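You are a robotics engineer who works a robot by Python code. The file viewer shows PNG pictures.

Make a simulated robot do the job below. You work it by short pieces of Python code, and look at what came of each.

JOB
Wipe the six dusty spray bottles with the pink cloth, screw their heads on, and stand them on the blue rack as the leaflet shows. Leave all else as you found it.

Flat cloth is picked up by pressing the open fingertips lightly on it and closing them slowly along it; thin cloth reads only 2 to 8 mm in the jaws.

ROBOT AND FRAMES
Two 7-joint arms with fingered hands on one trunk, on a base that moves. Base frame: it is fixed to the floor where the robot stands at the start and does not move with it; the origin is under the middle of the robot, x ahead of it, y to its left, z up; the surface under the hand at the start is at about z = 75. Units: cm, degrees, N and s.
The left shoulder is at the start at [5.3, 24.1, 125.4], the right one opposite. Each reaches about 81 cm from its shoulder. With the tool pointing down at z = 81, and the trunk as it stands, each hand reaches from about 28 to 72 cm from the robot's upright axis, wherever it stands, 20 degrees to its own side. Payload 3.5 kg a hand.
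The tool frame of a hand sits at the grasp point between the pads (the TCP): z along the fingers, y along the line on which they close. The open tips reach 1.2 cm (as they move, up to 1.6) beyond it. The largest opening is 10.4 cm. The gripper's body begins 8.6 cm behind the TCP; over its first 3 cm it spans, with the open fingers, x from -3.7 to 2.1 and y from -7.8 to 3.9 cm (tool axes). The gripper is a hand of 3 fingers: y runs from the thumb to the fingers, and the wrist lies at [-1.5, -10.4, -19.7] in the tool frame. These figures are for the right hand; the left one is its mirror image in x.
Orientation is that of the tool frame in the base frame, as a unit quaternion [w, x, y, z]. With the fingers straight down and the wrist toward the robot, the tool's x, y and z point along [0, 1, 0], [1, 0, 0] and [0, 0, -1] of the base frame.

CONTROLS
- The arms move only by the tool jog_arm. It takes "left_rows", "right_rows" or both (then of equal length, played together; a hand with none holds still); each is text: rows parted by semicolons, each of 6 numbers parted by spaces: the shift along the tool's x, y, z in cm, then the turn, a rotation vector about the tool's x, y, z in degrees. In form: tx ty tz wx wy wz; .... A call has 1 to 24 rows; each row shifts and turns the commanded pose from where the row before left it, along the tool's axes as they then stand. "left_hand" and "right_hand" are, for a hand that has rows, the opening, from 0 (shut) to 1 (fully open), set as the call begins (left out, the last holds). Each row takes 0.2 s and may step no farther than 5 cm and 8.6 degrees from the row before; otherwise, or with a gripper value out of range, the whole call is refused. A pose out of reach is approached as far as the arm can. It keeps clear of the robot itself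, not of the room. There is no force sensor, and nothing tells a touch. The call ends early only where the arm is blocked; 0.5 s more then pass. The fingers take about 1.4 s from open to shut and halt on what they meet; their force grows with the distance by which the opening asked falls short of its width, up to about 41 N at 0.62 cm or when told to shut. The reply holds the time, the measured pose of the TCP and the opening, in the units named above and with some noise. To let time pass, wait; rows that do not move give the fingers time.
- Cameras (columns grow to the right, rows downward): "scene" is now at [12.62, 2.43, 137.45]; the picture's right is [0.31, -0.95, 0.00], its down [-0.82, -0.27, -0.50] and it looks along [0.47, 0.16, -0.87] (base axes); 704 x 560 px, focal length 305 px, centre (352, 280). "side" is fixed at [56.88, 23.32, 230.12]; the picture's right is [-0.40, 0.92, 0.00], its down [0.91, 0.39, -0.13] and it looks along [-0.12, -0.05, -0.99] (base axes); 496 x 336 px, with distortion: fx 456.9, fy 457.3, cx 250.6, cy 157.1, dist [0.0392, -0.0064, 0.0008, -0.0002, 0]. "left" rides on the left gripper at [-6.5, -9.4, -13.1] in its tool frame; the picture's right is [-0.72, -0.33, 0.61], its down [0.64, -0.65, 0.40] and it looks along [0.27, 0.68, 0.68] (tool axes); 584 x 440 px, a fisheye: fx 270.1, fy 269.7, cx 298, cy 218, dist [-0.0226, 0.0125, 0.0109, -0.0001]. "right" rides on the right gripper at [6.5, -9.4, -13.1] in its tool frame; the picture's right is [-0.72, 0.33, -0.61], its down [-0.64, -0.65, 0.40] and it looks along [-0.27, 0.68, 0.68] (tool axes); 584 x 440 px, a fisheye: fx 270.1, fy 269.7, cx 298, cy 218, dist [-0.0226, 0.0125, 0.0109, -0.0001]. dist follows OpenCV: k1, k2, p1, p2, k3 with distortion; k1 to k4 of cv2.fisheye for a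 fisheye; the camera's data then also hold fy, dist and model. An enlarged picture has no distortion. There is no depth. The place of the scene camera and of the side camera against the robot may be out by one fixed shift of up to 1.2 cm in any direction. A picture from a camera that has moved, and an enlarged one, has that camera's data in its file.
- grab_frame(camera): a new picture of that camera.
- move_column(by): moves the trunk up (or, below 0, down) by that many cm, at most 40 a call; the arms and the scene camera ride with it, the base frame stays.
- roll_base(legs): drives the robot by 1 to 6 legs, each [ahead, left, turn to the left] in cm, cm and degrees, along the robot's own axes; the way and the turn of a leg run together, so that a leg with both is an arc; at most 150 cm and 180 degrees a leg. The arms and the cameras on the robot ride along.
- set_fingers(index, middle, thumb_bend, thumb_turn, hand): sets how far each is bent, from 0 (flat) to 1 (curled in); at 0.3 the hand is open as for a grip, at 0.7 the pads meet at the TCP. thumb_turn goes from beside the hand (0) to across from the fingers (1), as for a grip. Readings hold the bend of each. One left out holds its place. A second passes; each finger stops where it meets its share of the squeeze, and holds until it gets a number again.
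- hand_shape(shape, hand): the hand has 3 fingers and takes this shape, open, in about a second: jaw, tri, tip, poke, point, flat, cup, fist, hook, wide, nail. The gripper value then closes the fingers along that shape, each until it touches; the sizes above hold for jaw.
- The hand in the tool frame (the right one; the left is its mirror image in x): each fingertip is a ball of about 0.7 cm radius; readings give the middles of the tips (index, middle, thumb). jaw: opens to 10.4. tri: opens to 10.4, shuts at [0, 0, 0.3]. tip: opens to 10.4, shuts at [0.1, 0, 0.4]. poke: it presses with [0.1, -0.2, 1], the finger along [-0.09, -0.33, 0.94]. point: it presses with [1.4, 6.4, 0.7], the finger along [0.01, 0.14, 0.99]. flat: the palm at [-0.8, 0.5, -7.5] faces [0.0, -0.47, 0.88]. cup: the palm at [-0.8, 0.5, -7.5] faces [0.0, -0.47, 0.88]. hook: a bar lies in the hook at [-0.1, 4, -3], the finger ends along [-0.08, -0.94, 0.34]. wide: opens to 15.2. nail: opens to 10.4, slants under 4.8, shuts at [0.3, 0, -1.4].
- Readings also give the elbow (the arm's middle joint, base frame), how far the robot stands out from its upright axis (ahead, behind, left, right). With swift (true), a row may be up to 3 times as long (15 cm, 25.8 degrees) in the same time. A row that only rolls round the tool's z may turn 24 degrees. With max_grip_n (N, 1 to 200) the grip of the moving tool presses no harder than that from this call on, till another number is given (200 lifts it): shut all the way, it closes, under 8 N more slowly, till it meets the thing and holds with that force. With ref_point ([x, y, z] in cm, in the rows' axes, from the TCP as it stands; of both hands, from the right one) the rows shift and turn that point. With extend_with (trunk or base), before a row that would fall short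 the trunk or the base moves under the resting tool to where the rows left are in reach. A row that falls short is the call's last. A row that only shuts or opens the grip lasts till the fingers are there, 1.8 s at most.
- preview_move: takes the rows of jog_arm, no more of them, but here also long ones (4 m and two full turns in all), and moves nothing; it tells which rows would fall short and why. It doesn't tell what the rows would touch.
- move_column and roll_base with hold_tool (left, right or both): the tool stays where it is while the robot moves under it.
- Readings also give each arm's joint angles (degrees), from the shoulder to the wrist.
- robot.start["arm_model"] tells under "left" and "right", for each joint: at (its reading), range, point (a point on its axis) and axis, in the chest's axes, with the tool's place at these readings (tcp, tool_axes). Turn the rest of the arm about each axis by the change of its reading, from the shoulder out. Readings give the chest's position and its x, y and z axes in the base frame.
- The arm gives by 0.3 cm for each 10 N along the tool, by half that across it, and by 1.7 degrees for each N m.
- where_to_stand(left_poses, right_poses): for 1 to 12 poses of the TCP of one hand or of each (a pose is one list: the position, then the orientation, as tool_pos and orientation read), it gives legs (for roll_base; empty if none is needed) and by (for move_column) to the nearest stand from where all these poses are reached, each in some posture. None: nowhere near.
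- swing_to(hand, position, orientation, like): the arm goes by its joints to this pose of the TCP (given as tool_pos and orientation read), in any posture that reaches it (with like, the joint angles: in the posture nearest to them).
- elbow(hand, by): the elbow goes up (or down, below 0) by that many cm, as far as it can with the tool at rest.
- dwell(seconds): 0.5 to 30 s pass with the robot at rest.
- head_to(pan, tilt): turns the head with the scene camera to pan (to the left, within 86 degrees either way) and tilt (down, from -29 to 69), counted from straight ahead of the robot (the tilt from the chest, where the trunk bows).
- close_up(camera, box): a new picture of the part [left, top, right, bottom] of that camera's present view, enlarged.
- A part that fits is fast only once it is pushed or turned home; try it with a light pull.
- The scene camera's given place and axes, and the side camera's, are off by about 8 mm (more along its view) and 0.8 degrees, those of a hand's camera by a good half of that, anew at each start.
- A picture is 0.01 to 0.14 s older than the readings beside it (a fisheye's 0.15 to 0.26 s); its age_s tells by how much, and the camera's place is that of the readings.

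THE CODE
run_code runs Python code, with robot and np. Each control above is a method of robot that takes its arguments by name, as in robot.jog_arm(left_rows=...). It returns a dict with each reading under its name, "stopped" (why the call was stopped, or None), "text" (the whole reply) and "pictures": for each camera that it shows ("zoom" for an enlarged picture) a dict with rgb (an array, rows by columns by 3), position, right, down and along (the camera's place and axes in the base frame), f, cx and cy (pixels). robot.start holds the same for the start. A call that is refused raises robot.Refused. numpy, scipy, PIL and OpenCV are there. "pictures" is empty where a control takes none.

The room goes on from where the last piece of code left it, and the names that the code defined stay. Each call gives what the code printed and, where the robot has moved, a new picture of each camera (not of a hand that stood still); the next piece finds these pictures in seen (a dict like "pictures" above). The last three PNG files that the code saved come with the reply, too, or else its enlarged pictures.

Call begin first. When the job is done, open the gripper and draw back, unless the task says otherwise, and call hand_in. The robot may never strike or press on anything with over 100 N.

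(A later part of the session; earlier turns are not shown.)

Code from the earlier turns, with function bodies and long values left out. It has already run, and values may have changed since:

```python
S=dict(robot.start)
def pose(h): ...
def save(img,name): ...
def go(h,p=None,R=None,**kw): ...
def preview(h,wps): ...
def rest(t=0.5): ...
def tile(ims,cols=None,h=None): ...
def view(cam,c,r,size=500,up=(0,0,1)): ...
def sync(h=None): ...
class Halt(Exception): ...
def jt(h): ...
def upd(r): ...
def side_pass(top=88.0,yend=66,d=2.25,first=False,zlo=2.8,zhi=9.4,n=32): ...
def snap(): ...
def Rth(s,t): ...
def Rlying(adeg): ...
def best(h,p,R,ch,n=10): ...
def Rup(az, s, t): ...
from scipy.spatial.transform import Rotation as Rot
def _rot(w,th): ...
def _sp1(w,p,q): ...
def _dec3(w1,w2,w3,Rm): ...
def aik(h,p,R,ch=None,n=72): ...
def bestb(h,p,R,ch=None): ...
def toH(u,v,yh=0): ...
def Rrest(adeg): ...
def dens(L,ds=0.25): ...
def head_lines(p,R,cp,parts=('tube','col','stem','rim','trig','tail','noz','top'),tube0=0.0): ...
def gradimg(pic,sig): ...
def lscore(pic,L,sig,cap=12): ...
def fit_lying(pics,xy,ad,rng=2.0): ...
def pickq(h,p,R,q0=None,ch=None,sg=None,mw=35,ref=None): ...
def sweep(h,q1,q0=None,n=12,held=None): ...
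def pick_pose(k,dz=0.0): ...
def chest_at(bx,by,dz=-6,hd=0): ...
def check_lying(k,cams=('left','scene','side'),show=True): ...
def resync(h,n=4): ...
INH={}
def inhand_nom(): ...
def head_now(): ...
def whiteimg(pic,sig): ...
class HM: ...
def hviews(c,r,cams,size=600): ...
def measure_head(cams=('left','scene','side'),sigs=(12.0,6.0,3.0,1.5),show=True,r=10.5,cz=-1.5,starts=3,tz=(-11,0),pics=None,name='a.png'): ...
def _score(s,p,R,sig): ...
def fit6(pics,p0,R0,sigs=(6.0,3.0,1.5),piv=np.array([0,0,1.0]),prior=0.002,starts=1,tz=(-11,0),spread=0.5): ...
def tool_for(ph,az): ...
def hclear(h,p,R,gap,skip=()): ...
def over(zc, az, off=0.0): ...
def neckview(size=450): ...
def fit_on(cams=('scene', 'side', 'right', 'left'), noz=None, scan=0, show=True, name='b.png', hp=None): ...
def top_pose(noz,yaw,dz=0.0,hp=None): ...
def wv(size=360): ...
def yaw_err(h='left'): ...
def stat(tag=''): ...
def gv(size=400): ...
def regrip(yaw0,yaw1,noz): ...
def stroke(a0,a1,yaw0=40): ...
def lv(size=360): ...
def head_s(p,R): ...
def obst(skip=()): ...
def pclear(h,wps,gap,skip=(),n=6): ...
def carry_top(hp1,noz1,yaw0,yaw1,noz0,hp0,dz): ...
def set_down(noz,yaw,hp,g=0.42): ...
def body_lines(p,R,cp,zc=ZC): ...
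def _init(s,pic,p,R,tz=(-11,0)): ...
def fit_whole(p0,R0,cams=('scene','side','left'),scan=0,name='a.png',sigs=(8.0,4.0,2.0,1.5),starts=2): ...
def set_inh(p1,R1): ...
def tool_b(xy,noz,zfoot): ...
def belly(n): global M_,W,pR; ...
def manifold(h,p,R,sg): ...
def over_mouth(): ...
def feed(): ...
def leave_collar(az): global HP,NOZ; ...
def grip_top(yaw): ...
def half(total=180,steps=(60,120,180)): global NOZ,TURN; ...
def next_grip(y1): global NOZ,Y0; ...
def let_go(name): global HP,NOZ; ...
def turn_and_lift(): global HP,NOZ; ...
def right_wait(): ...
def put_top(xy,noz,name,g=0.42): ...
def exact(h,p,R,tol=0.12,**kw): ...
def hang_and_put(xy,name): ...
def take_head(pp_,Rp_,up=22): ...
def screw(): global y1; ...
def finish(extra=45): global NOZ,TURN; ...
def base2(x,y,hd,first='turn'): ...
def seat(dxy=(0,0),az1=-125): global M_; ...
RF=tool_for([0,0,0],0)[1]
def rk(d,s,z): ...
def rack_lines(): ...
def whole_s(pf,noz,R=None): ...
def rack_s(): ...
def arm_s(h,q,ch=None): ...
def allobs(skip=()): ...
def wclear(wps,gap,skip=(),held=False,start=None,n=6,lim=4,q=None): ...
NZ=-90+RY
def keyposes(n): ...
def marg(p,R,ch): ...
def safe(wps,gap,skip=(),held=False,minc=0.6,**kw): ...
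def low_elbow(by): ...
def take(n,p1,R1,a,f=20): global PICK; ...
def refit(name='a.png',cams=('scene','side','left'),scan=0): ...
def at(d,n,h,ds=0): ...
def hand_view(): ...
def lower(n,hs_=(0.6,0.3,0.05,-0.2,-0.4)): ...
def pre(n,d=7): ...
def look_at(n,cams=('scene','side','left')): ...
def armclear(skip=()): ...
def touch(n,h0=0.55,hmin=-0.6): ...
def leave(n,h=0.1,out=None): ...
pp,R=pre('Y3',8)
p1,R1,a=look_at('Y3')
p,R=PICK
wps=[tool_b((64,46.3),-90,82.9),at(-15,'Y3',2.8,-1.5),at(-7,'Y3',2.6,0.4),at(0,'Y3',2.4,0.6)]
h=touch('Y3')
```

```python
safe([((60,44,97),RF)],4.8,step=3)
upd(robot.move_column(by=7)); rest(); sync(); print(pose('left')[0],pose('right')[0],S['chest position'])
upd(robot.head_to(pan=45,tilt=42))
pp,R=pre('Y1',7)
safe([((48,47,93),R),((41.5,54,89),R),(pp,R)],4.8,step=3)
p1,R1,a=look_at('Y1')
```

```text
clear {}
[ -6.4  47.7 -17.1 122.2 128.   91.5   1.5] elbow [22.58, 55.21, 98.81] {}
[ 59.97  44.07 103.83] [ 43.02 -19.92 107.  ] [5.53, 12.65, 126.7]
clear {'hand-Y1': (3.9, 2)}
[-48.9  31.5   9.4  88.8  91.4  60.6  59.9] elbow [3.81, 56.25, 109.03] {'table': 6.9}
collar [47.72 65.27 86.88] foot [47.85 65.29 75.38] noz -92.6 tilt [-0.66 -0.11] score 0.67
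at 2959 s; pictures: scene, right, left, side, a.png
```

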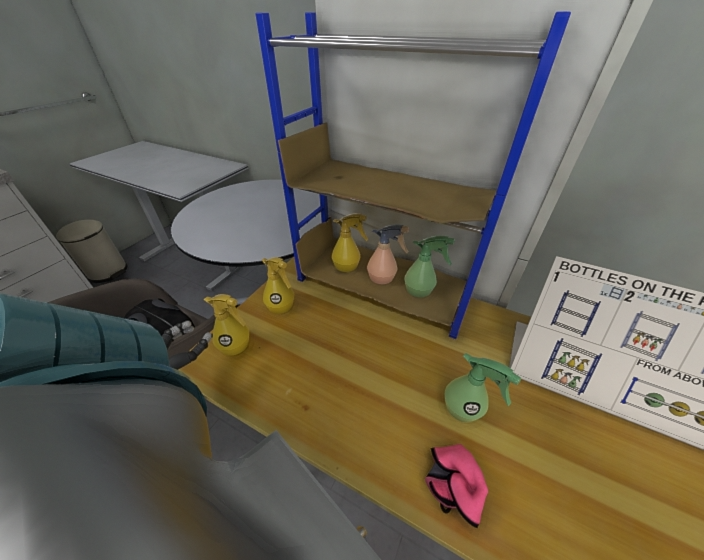

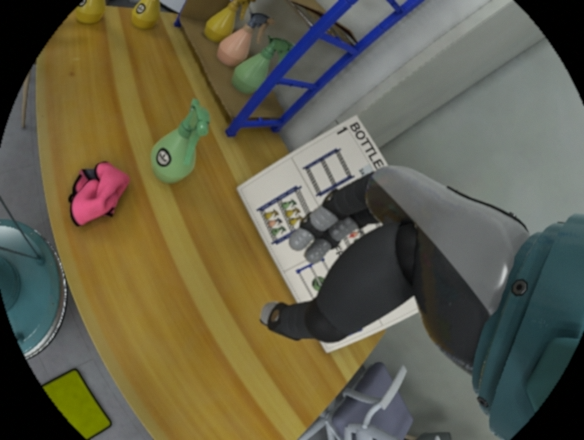

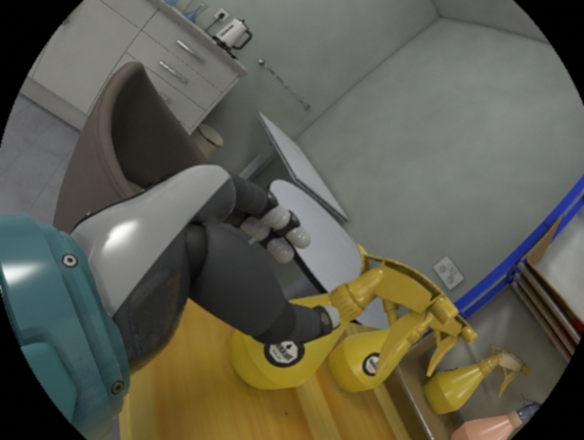

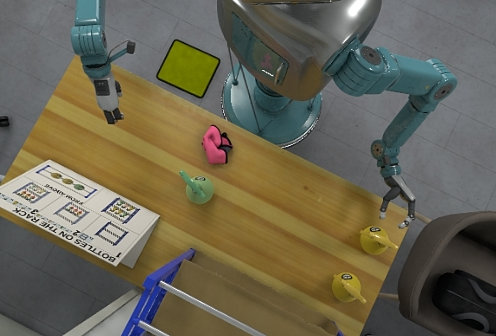

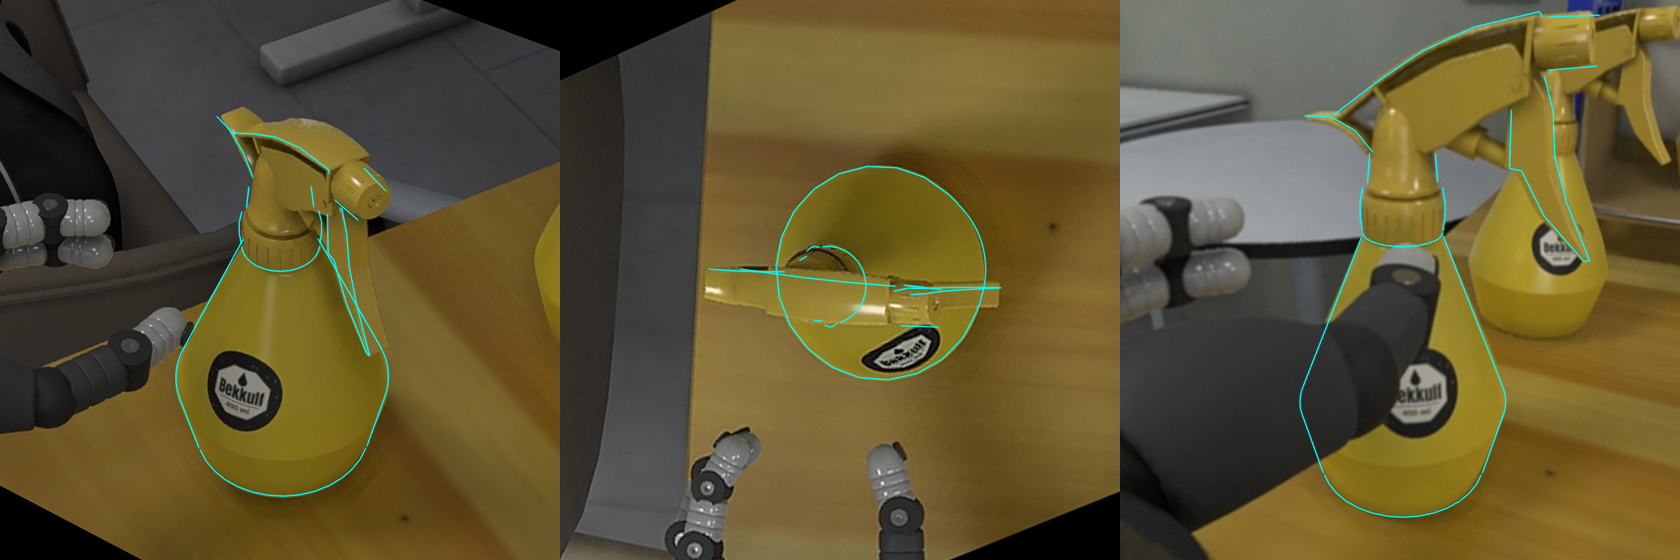

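```python
take('Y1',p1,R1,a)
p,R=PICK; go('left',p+[0,0,2.0],R,step=0.7,quiet=True); rest(1.0); refit('a.png')
wps=[tool_b((49,52),-93,80),tool_b((54,38),-93,84),tool_b((62,28),NZ,90),tool_b((64,26.5),NZ,100)]
print(preview('left',wps)); print(wclear(wps,2.4,('Y1',),True,n=10))
for dz in (1,8,14,20):
    ch=chest_at(2.67,13.59,dz,-20.5); print(dz,[bestb('left',*w,ch)[1] for w in (at(-20,'Y1',3),at(0,'Y1',0),at(-20,'Y2',3),at(0,'Y2',0),at(-20,'G2',3),at(0,'G2',0))])
```

```text
clear {}
[-44.5  32.6   9.6  87.4  92.9  58.   57.1] elbow [5.45, 56.22, 108.39] {'table': 6.8}
err [0.05 0.07 0.15]
gap 2.42 [[-0.63, 1.6, 0.31], [1.12, 2.11, 0.44], [0.05, -2.01, 0.31]] [0.04 0.06 0.18]
collar [47.59 65.03 88.73] foot [47.76 64.99 77.23] noz -92.8 tilt [-0.82  0.22] score 0.56
INH [ 1.54 -0.25 -0.03] [ 0.84 -0.26  0.  ] gap 2.4
every row is in reach
left fingertips at the last pose, as now bent (base frame): [[64.7, 28.4, 113.8], [64.7, 28.8, 112.1], [64.4, 24.7, 113.1]]
{}
1 [(17, [37, 7, -17, 126, 118, 91, -60]), (35, [59, 12, -18, 72, 126, 72, -31]), (9, [35, -12, 20, 134, 135, 60, -89]), (35, [52, 14, 4, 80, 128, 55, -46]), (2, [152, 7, 142, 130, -161, 68, 98]), (26, [58, 7, 38, 76, 137, 31, -78])]
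8 [(20, [24, 3, -14, 123, 113, 81, -50]), (37, [54, 14, -23, 67, 124, 71, -20]), (12, [19, 0, 13, 131, 131, 60, -66]), (39, [45, 16, 0, 75, 124, 53, -32]), (9, [118, -10, 128, 127, -154, 64, 135]), (34, [48, 12, 31, 72, 129, 28, -56])]
14 [(25, [17, 4, -15, 118, 109, 77, -38]), (38, [52, 15, -28, 60, 123, 70, -8]), (18, [9, 3, 10, 125, 125, 56, -49]), (41, [42, 18, -4, 69, 119, 52, -18]), (18, [-3, 31, 20, 122, 145, 59, -32]), (42, [41, 19, 19, 65, 119, 31, -28])]
20 [(32, [15, 13, -22, 110, 110, 82, -23]), (37, [54, 15, -39, 47, 126, 70, 5]), (25, [4, 3, 9, 118, 116, 51, -34]), (45, [42, 22, -15, 58, 118, 54, -1]), (29, [-5, 26, 18, 114, 134, 52, -22]), (49, [39, 26, 3, 53, 111, 35, -1])]
at 2965 s; pictures: scene, left, side, b.png, a.png
```

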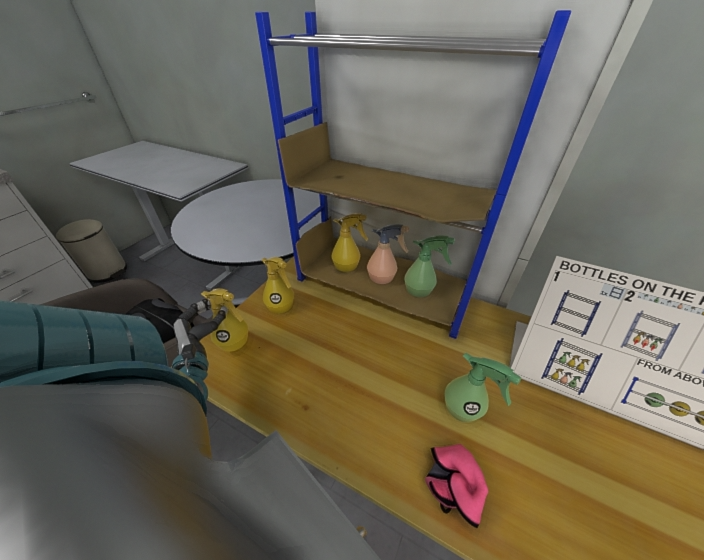

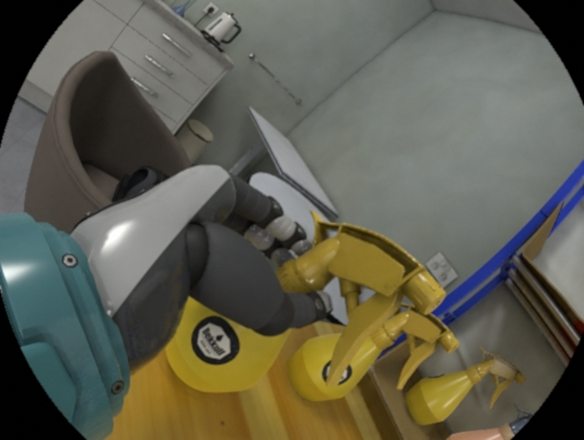

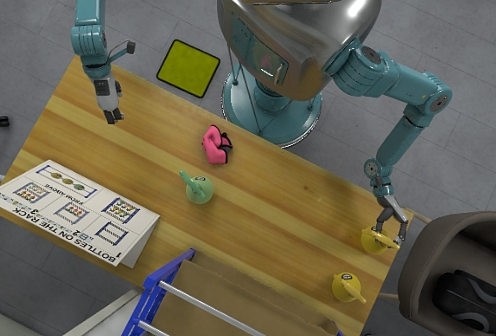

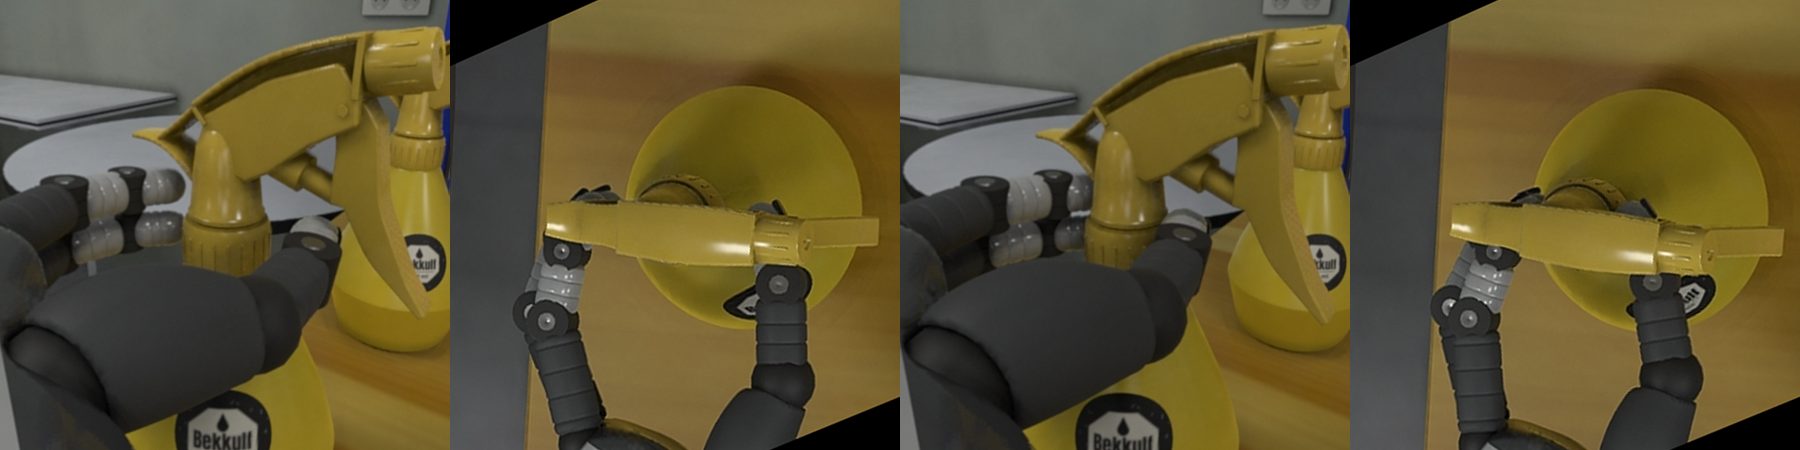

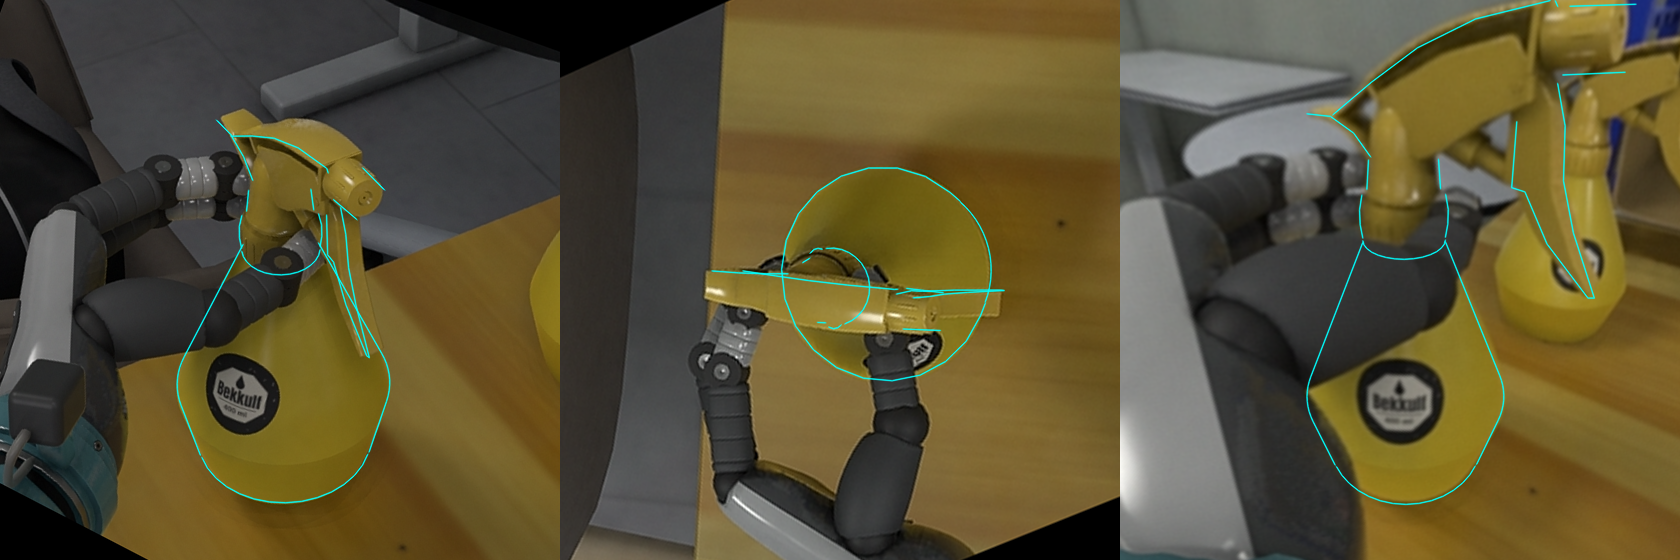

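```python
safe([tool_b((49,52),-93,80),tool_b((54,38),-93,84),tool_b((63,28),NZ,91)],2.4,skip=('Y1',),held=True,minc=1.5,step=2.2,astep=3)
r=upd(robot.move_column(by=19)); print(r['stopped']); rest(); sync(); print(pose('left')[0],pose('right')[0],S['chest position'])
upd(robot.head_to(pan=35,tilt=42))
safe([at(-20,'Y1',4.0,0.5)],2.4,skip=('Y1',),held=True,minc=1.5,step=2,astep=3); rest(1.0)
old=dict(INH); refit('a.png')
wps=[at(-8,'Y1',4.0,0.5),at(0,'Y1',2.7)]
print(preview('left',wps)); print(wclear(wps,2.4,('Y1',),True,n=10))
```

```text
clear {}
[  9.8  11.7 -20.4 107.1 107.5  78.2 -18.7] elbow [22.57, 37.17, 97.23] {}
None
[ 63.12  28.29 123.11] [ 42.88 -19.83 125.98] [3.22, 13.57, 145.46]
clear {}
[ 15.9  12.1 -22.5 103.2 112.4  80.9 -23.3] elbow [24.96, 36.88, 117.76] {}
collar [ 64.11  26.96 125.35] foot [ 63.99  26.91 113.85] noz -96.7 tilt [0.58 0.27] score 0.53
INH [ 1.53 -0.14 -0.22] [ 0.2  -0.6  -3.01] gap 2.42
left hand would fall short: row 2 (row 2: the arm is stretched; short by 1.0 cm and 0.0 degrees; the last pose is in reach with the trunk moved by -15.0 cm; with extend_with the robot looks for a place from which the rows are in reach)
left fingertips at the last pose, as now bent (base frame): [[84.9, 27.1, 126.4], [84.9, 27.4, 124.7], [84.8, 23.4, 125.8]]
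{'held-mid': (2.0, 1), 'hand-posts': (1.8, 1)}
at 2977 s; pictures: scene, right, left, side, a.png
```

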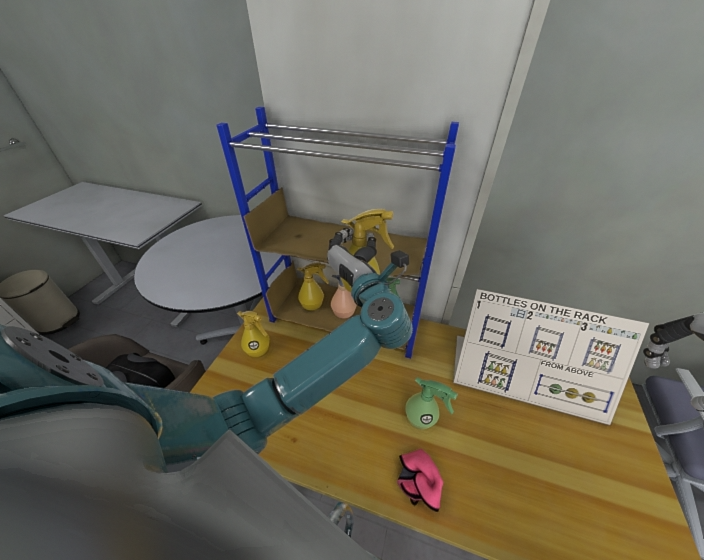

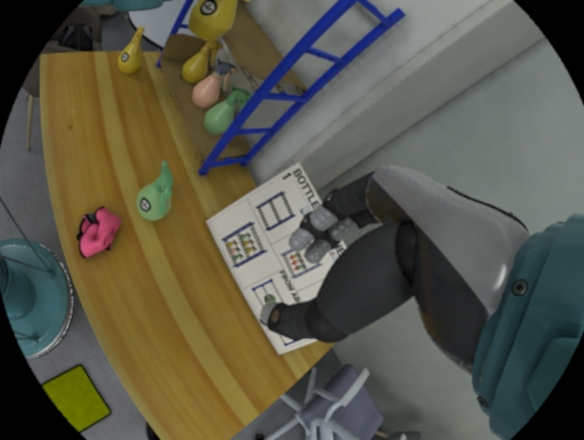

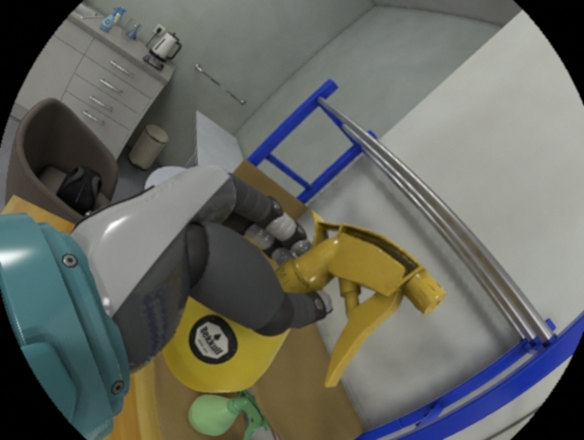

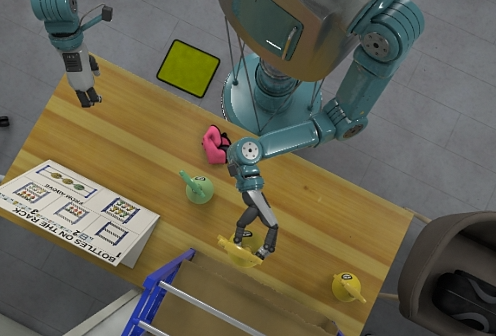

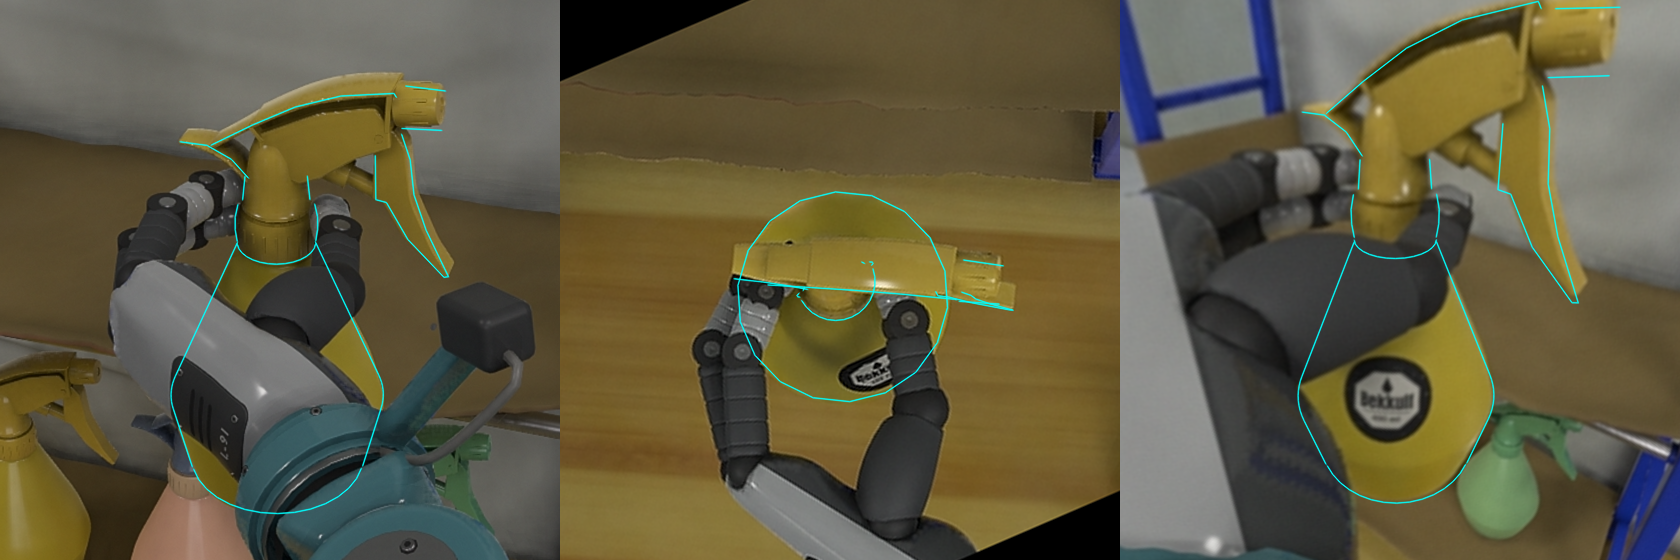

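```python
INH['p']=(INH['p']+old['p'])/2; INH['R']=inhand_nom()[1]@Rot.from_rotvec(np.radians([0.2,-0.4,-0.5])).as_matrix()
r=upd(robot.move_column(by=-8,hold_tool='left')); print(r['stopped']); rest(); sync(); print(pose('left')[0],S['chest position'],jt('left'))
wps=[at(-18,'Y1',4.0,0.5),at(-8,'Y1',4.0,0.5),at(0,'Y1',2.7)]
print(preview('left',wps+[at(0,'Y1',-0.6)]))
safe(wps,2.4,skip=('Y1',),held=True,minc=1.5,step=1.6,astep=3)
go('left',*at(0,'Y1',1.3),step=0.6,quiet=True)
h=touch('Y1',h0=0.75,hmin=-0.9); print('h',h); save(hand_view(),'b.png')
```

```text
None
[ 64.37  27.   126.99] [3.79, 13.34, 137.88] [ 22.7  11.5 -21.  113.2 116.2  85.8 -38.3]
every row is in reach
left fingertips at the last pose, as now bent (base frame): [[84.8, 27.0, 123.0], [84.8, 27.4, 121.4], [84.6, 23.4, 122.5]]
clear {'held-mid': (2.0, 2), 'hand-posts': (2.6, 2)}
[ 56.5   8.5 -22.5  48.1 117.2  64.9  -9.9] elbow [39.66, 29.46, 122.54] {'posts': 5.2}
0.75 [0.07 0.05 0.14] [-0.17 -0.26 -0.16] 2.47
0.55 [ 0.05 -0.12  0.17] [-0.17 -0.26 -0.16] 2.47
0.35 [ 0.07 -0.04  0.26] [-0.17 -0.26 -0.16] 2.47
0.15 [0.05 0.02 0.1 ] [-0.17 -0.26 -0.16] 2.43
-0.05 [ 0.1  -0.05  0.25] [-0.25 -0.26 -0.24] 2.43
-0.25 [ 0.06 -0.04  0.17] [-0.17 -0.34 -0.16] 2.42
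-0.45 [ 0.01 -0.09  0.33] [-0.01 -0.35 -0.16] 2.42
-0.65 [ 0.02 -0.03  0.43] [-0.01 -0.51 -0.32] 2.42
h -0.4149999999999963
at 2993 s; pictures: scene, right, left, side, b.png
```

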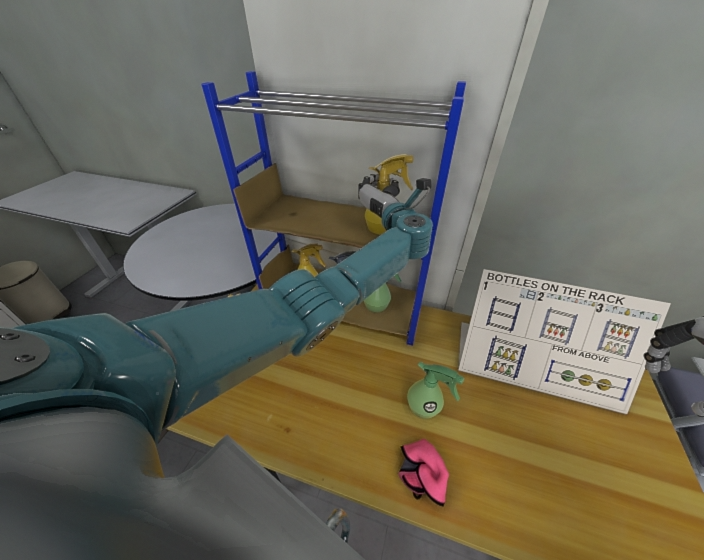

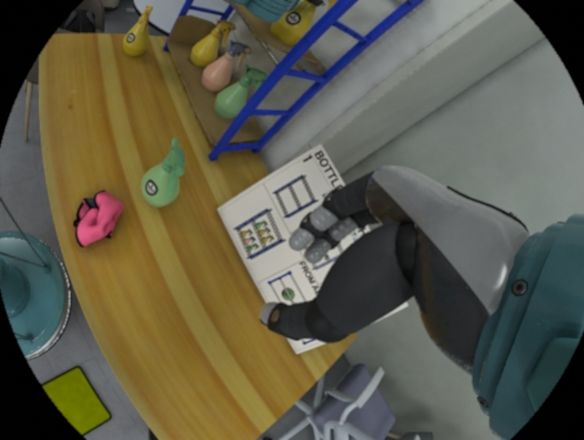

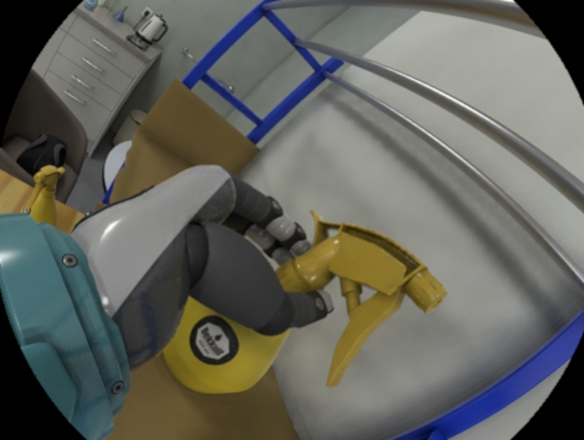

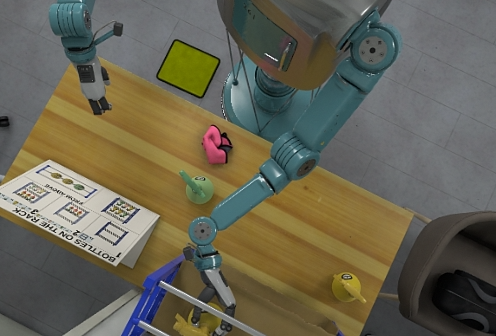

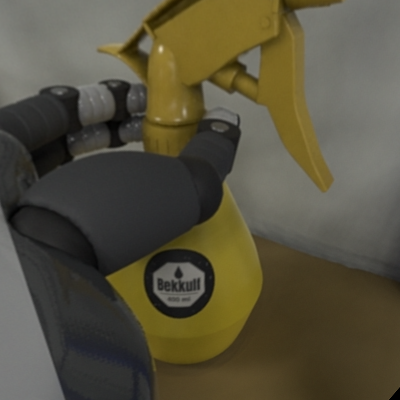

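```python
leave('Y1',-0.35,out=[(-8,0.3,0.5),(-18,1,1.0)])
```

```text
clear {'hand-Y1': (2.2, 0)}
[ 23.   15.9 -23.6 106.2 118.1  85.  -28.4] elbow [28.9, 37.24, 111.4] {}
collar [ 83.78  24.99 121.25] foot [ 84.25  24.95 109.76] noz -93.3 tilt [-2.35  0.16] score 0.77
at 3001 s; pictures: scene, left, side, a.png
```

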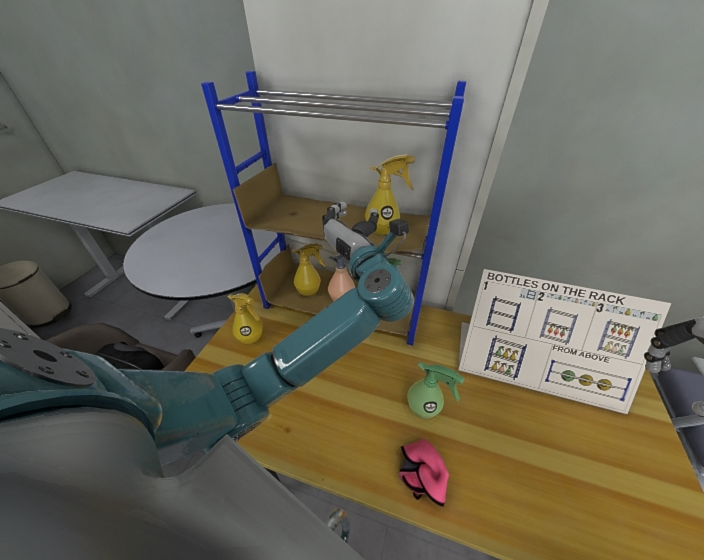

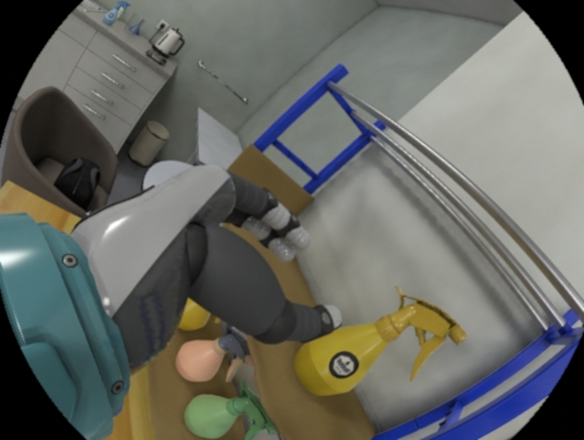

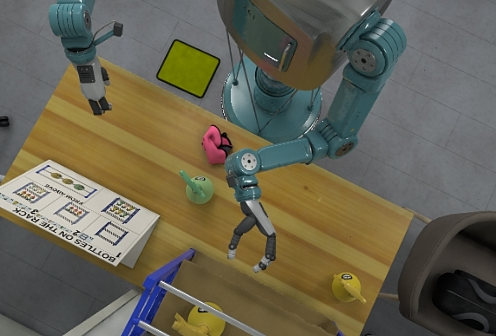

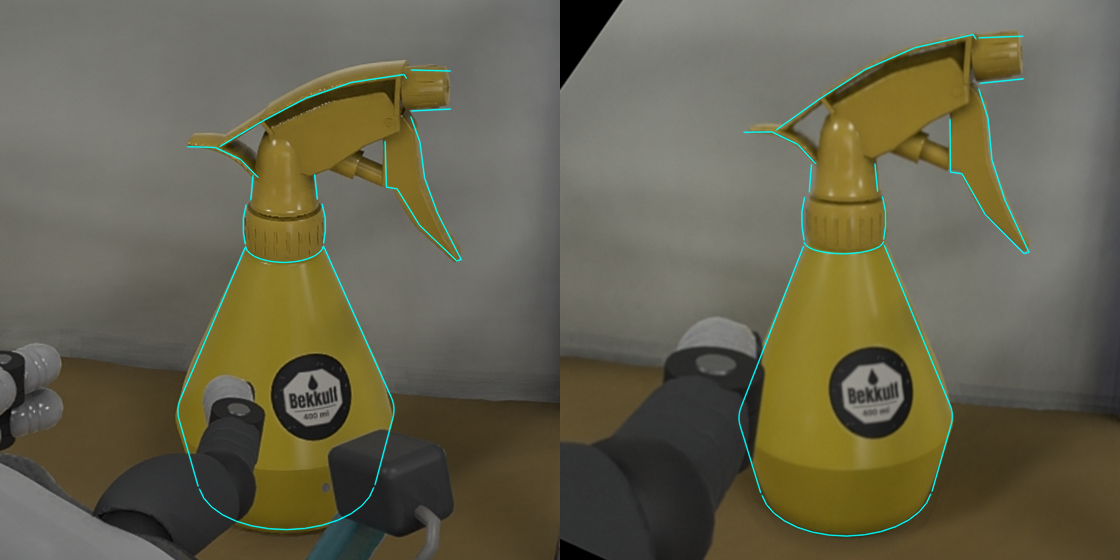

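```python
safe([((62,29,118),RF)],4.8,step=3)
r=upd(robot.move_column(by=-12)); rest(); sync(); print(r['stopped'],pose('left')[0],pose('right')[0],S['chest position'])
upd(robot.head_to(pan=45,tilt=42))
pp,R=pre('Y2',8)
safe([((57,40,96),RF),((55,54,90),R),(pp,R)],4.8,step=3)
p1,R1,a=look_at('Y2')
```

```text
clear {}
[ 13.3  16.2 -25.6 107.7 111.4  88.1 -19.9] elbow [24.39, 39.05, 109.54] {}
None [ 61.96  29.04 106.07] [ 42.84 -19.9  106.13] [5.77, 12.69, 125.82]
clear {}
[-26.   48.1   0.   68.6  84.7  46.2  73.3] elbow [16.26, 58.36, 107.05] {'table': 6.7}
collar [65.13 62.45 86.69] foot [65.23 62.4  75.19] noz -107.7 tilt [-0.46  0.27] score 0.69
at 3010 s; pictures: scene, right, left, side, a.png
```

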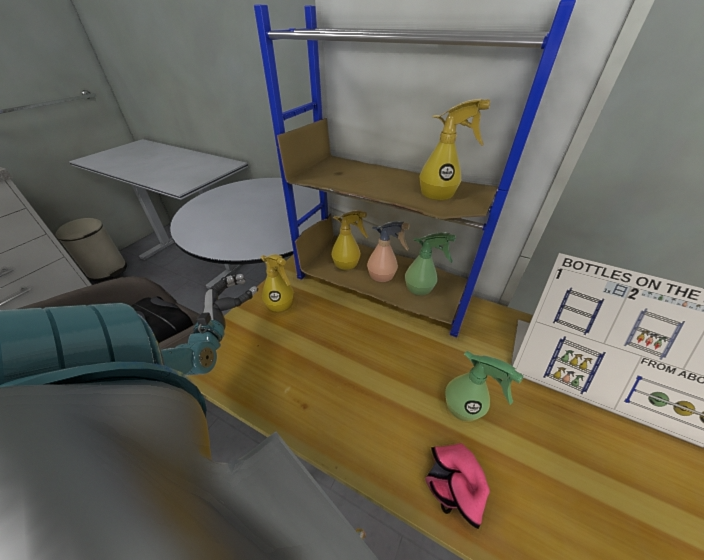

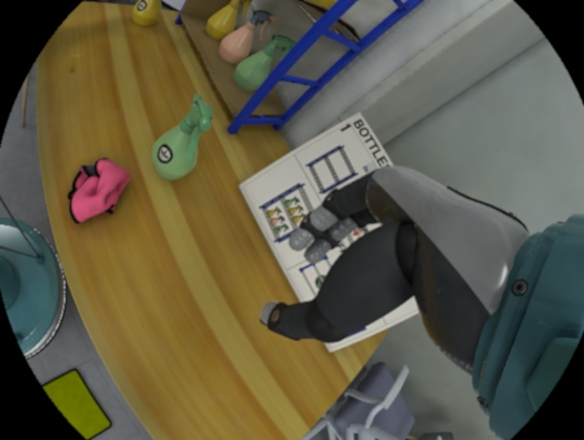

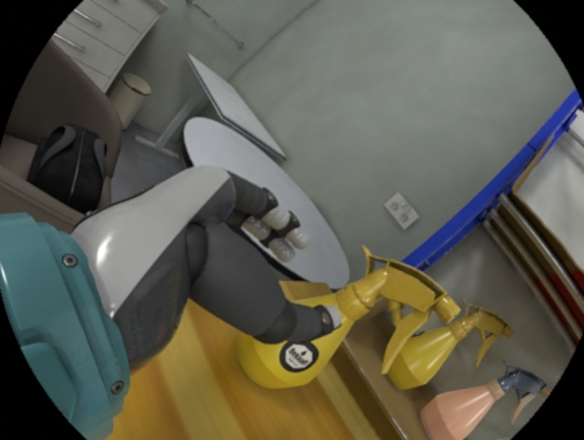

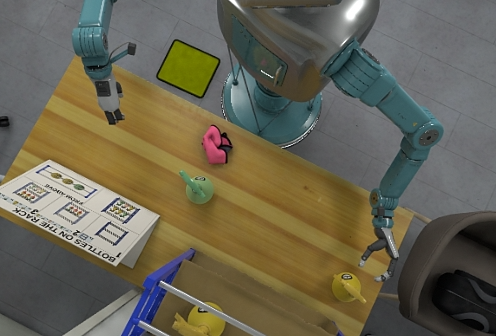

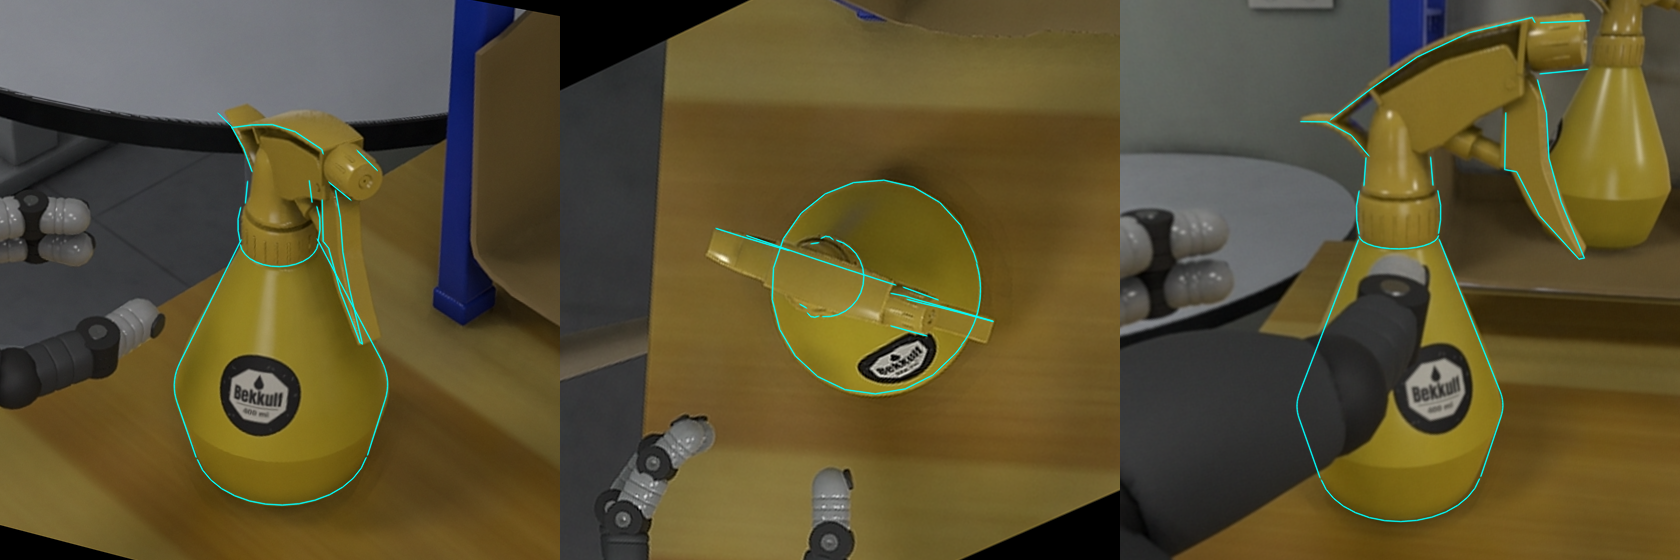

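```python
take('Y2',p1,R1,a)
p,R=PICK; go('left',p+[0,0,2.0],R,step=0.7,quiet=True); rest(1.0); refit('a.png')
if np.abs(INH['p']-[1.55,-0.1,0.1]).max()>0.6: raise Halt('odd grip')
safe([tool_b((63,52),-102,82),tool_b((64,39.5),NZ,92)],2.4,skip=('Y2',),held=True,minc=1.5,step=2.2,astep=3)
r=upd(robot.move_column(by=15)); print(r['stopped']); rest(); sync(); print(pose('left')[0],S['chest position'])
upd(robot.head_to(pan=35,tilt=42))
safe([at(-19,'Y2',3.5,0.5)],2.4,skip=('Y2',),held=True,minc=1.5,step=2,astep=3); rest(1.0)
old=dict(INH); refit('c.png')
wps=[at(-8,'Y2',3.3,0.7),at(0,'Y2',2.4,0.7)]
print(preview('left',wps+[at(0,'Y2',-0.7)])); print(wclear(wps,2.4,('Y2',),True,n=10))
```

```text
clear {}
[-17.2  46.9  -1.4  65.2  85.3  41.7  69.2] elbow [18.89, 57.13, 105.33] {'table': 6.8}
err [ 0.16 -0.03  0.02]
gap 2.43 [[-0.58, 1.82, 0.27], [1.14, 2.06, 0.37], [-0.01, -1.92, 0.36]] [0.15 0.08 0.09]
collar [65.16 62.68 88.52] foot [65.12 61.86 77.04] noz -111.2 tilt [0.18 4.05] score 0.57
INH [ 1.64  0.17 -0.24] [ 1.46 -3.99 -3.25] gap 2.54
clear {}
[  3.2  22.4  -7.  114.  117.2  72.5 -22.2] elbow [21.75, 44.29, 97.74] {}
None
[ 64.34  39.28 120.2 ] [3.55, 13.53, 140.74]
clear {}
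[ 11.6  12.    0.6 112.2 118.7  65.5 -39.2] elbow [23.4, 38.72, 112.46] {}
collar [ 65.96  38.66 124.93] foot [ 65.68  38.56 113.43] noz -93.8 tilt [1.41 0.5 ] score 0.5
INH [ 1.7  -0.17 -0.52] [-0.05 -4.24 -3.54] gap 2.51
every row is in reach
left fingertips at the last pose, as now bent (base frame): [[85.7, 39.2, 123.0], [85.7, 39.5, 121.2], [85.7, 35.6, 122.2]]
{'held-mid': (1.7, 1), 'held-Y1': (2.1, 1)}
at 3027 s; pictures: scene, right, left, side, b.png, a.png, c.png
```

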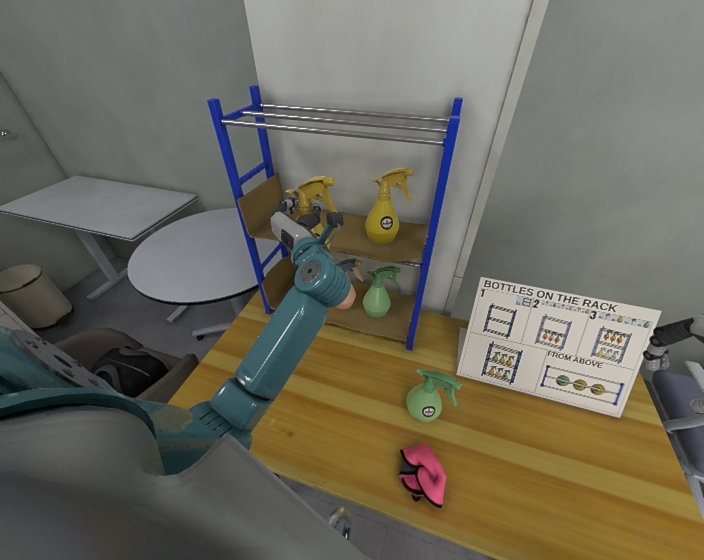

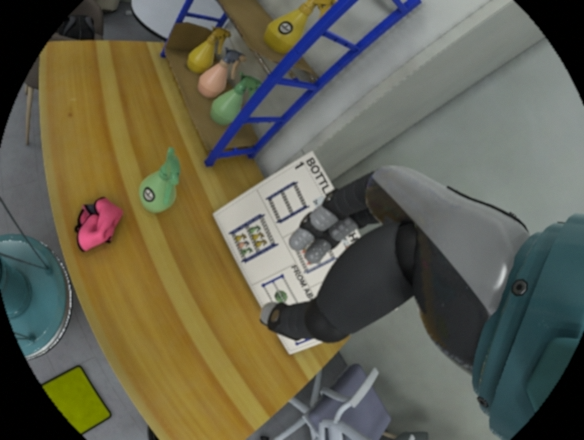

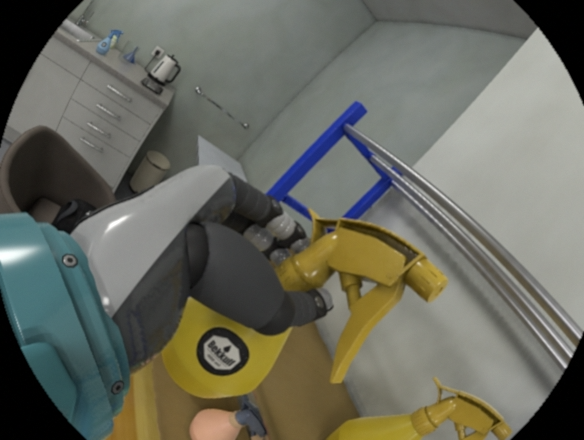

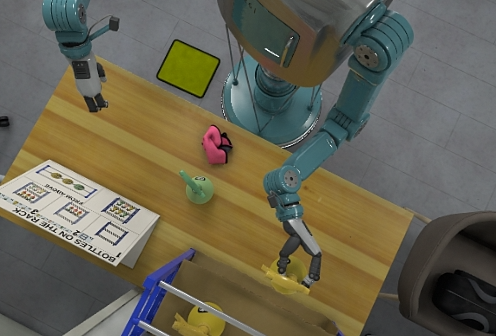

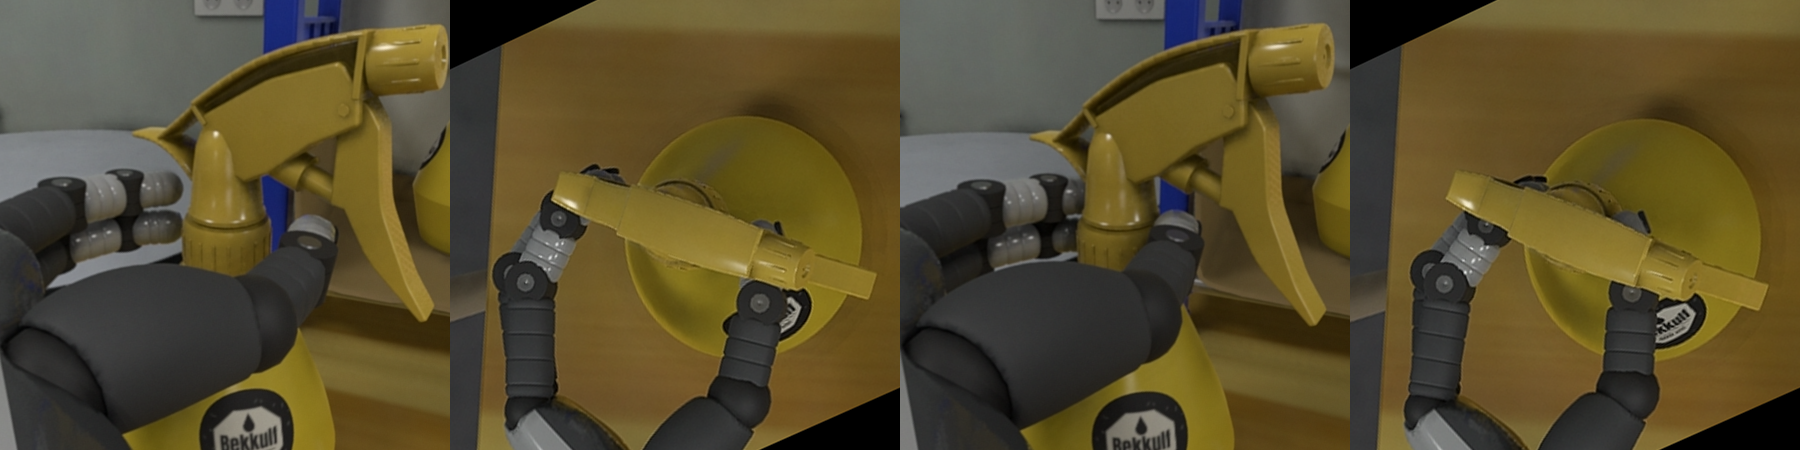

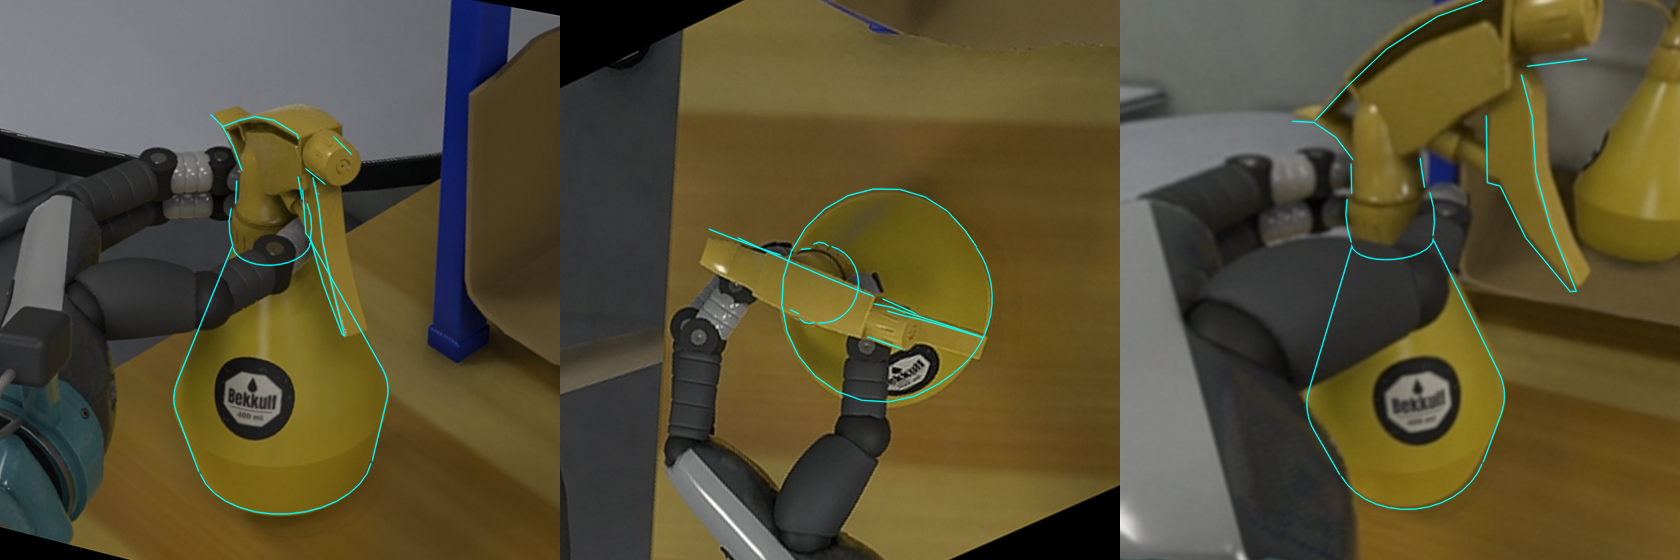

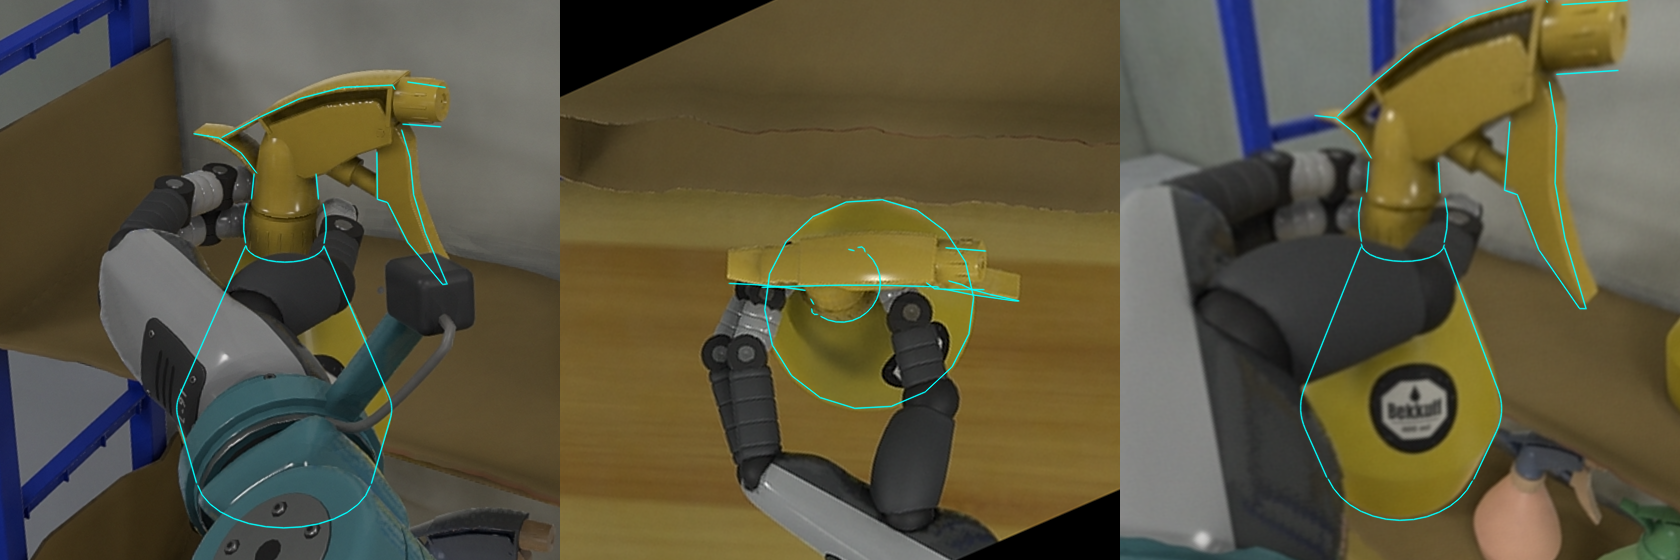

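```python
ims=[]
def shots(cams):
    ph,Rh=head_now(); c=ph-5*Rh[:,2]
    return [view(cm,c,7,size=520,up=((1,0,0) if cm=='side' else (0,0,1)))['rgb'] for cm in cams]
safe([tool_b((62,30),-115,108),tool_b((58,20),-140,104)],2.4,skip=('Y2',),held=True,minc=1.5,step=2,astep=3); rest(1.0)
ims+=shots(('side','right','scene'))
safe([tool_b((54,10),-175,104)],2.4,skip=('Y2',),held=True,minc=1.5,step=2,astep=3); rest(1.0)
ims+=shots(('side','right','scene'))
save(tile(ims,3),'a.png')
```

```text
clear {}
[ -6.6  19.6 -14.7 114.7 118.8  33.  -19. ] elbow [16.11, 44.46, 112.44] {}
clear {}
[  4.2  34.  -26.7 108.9 131.5   8.2 -13.8] elbow [22.89, 48.86, 115.11] {}
at 3036 s; pictures: scene, left, side, a.png
```

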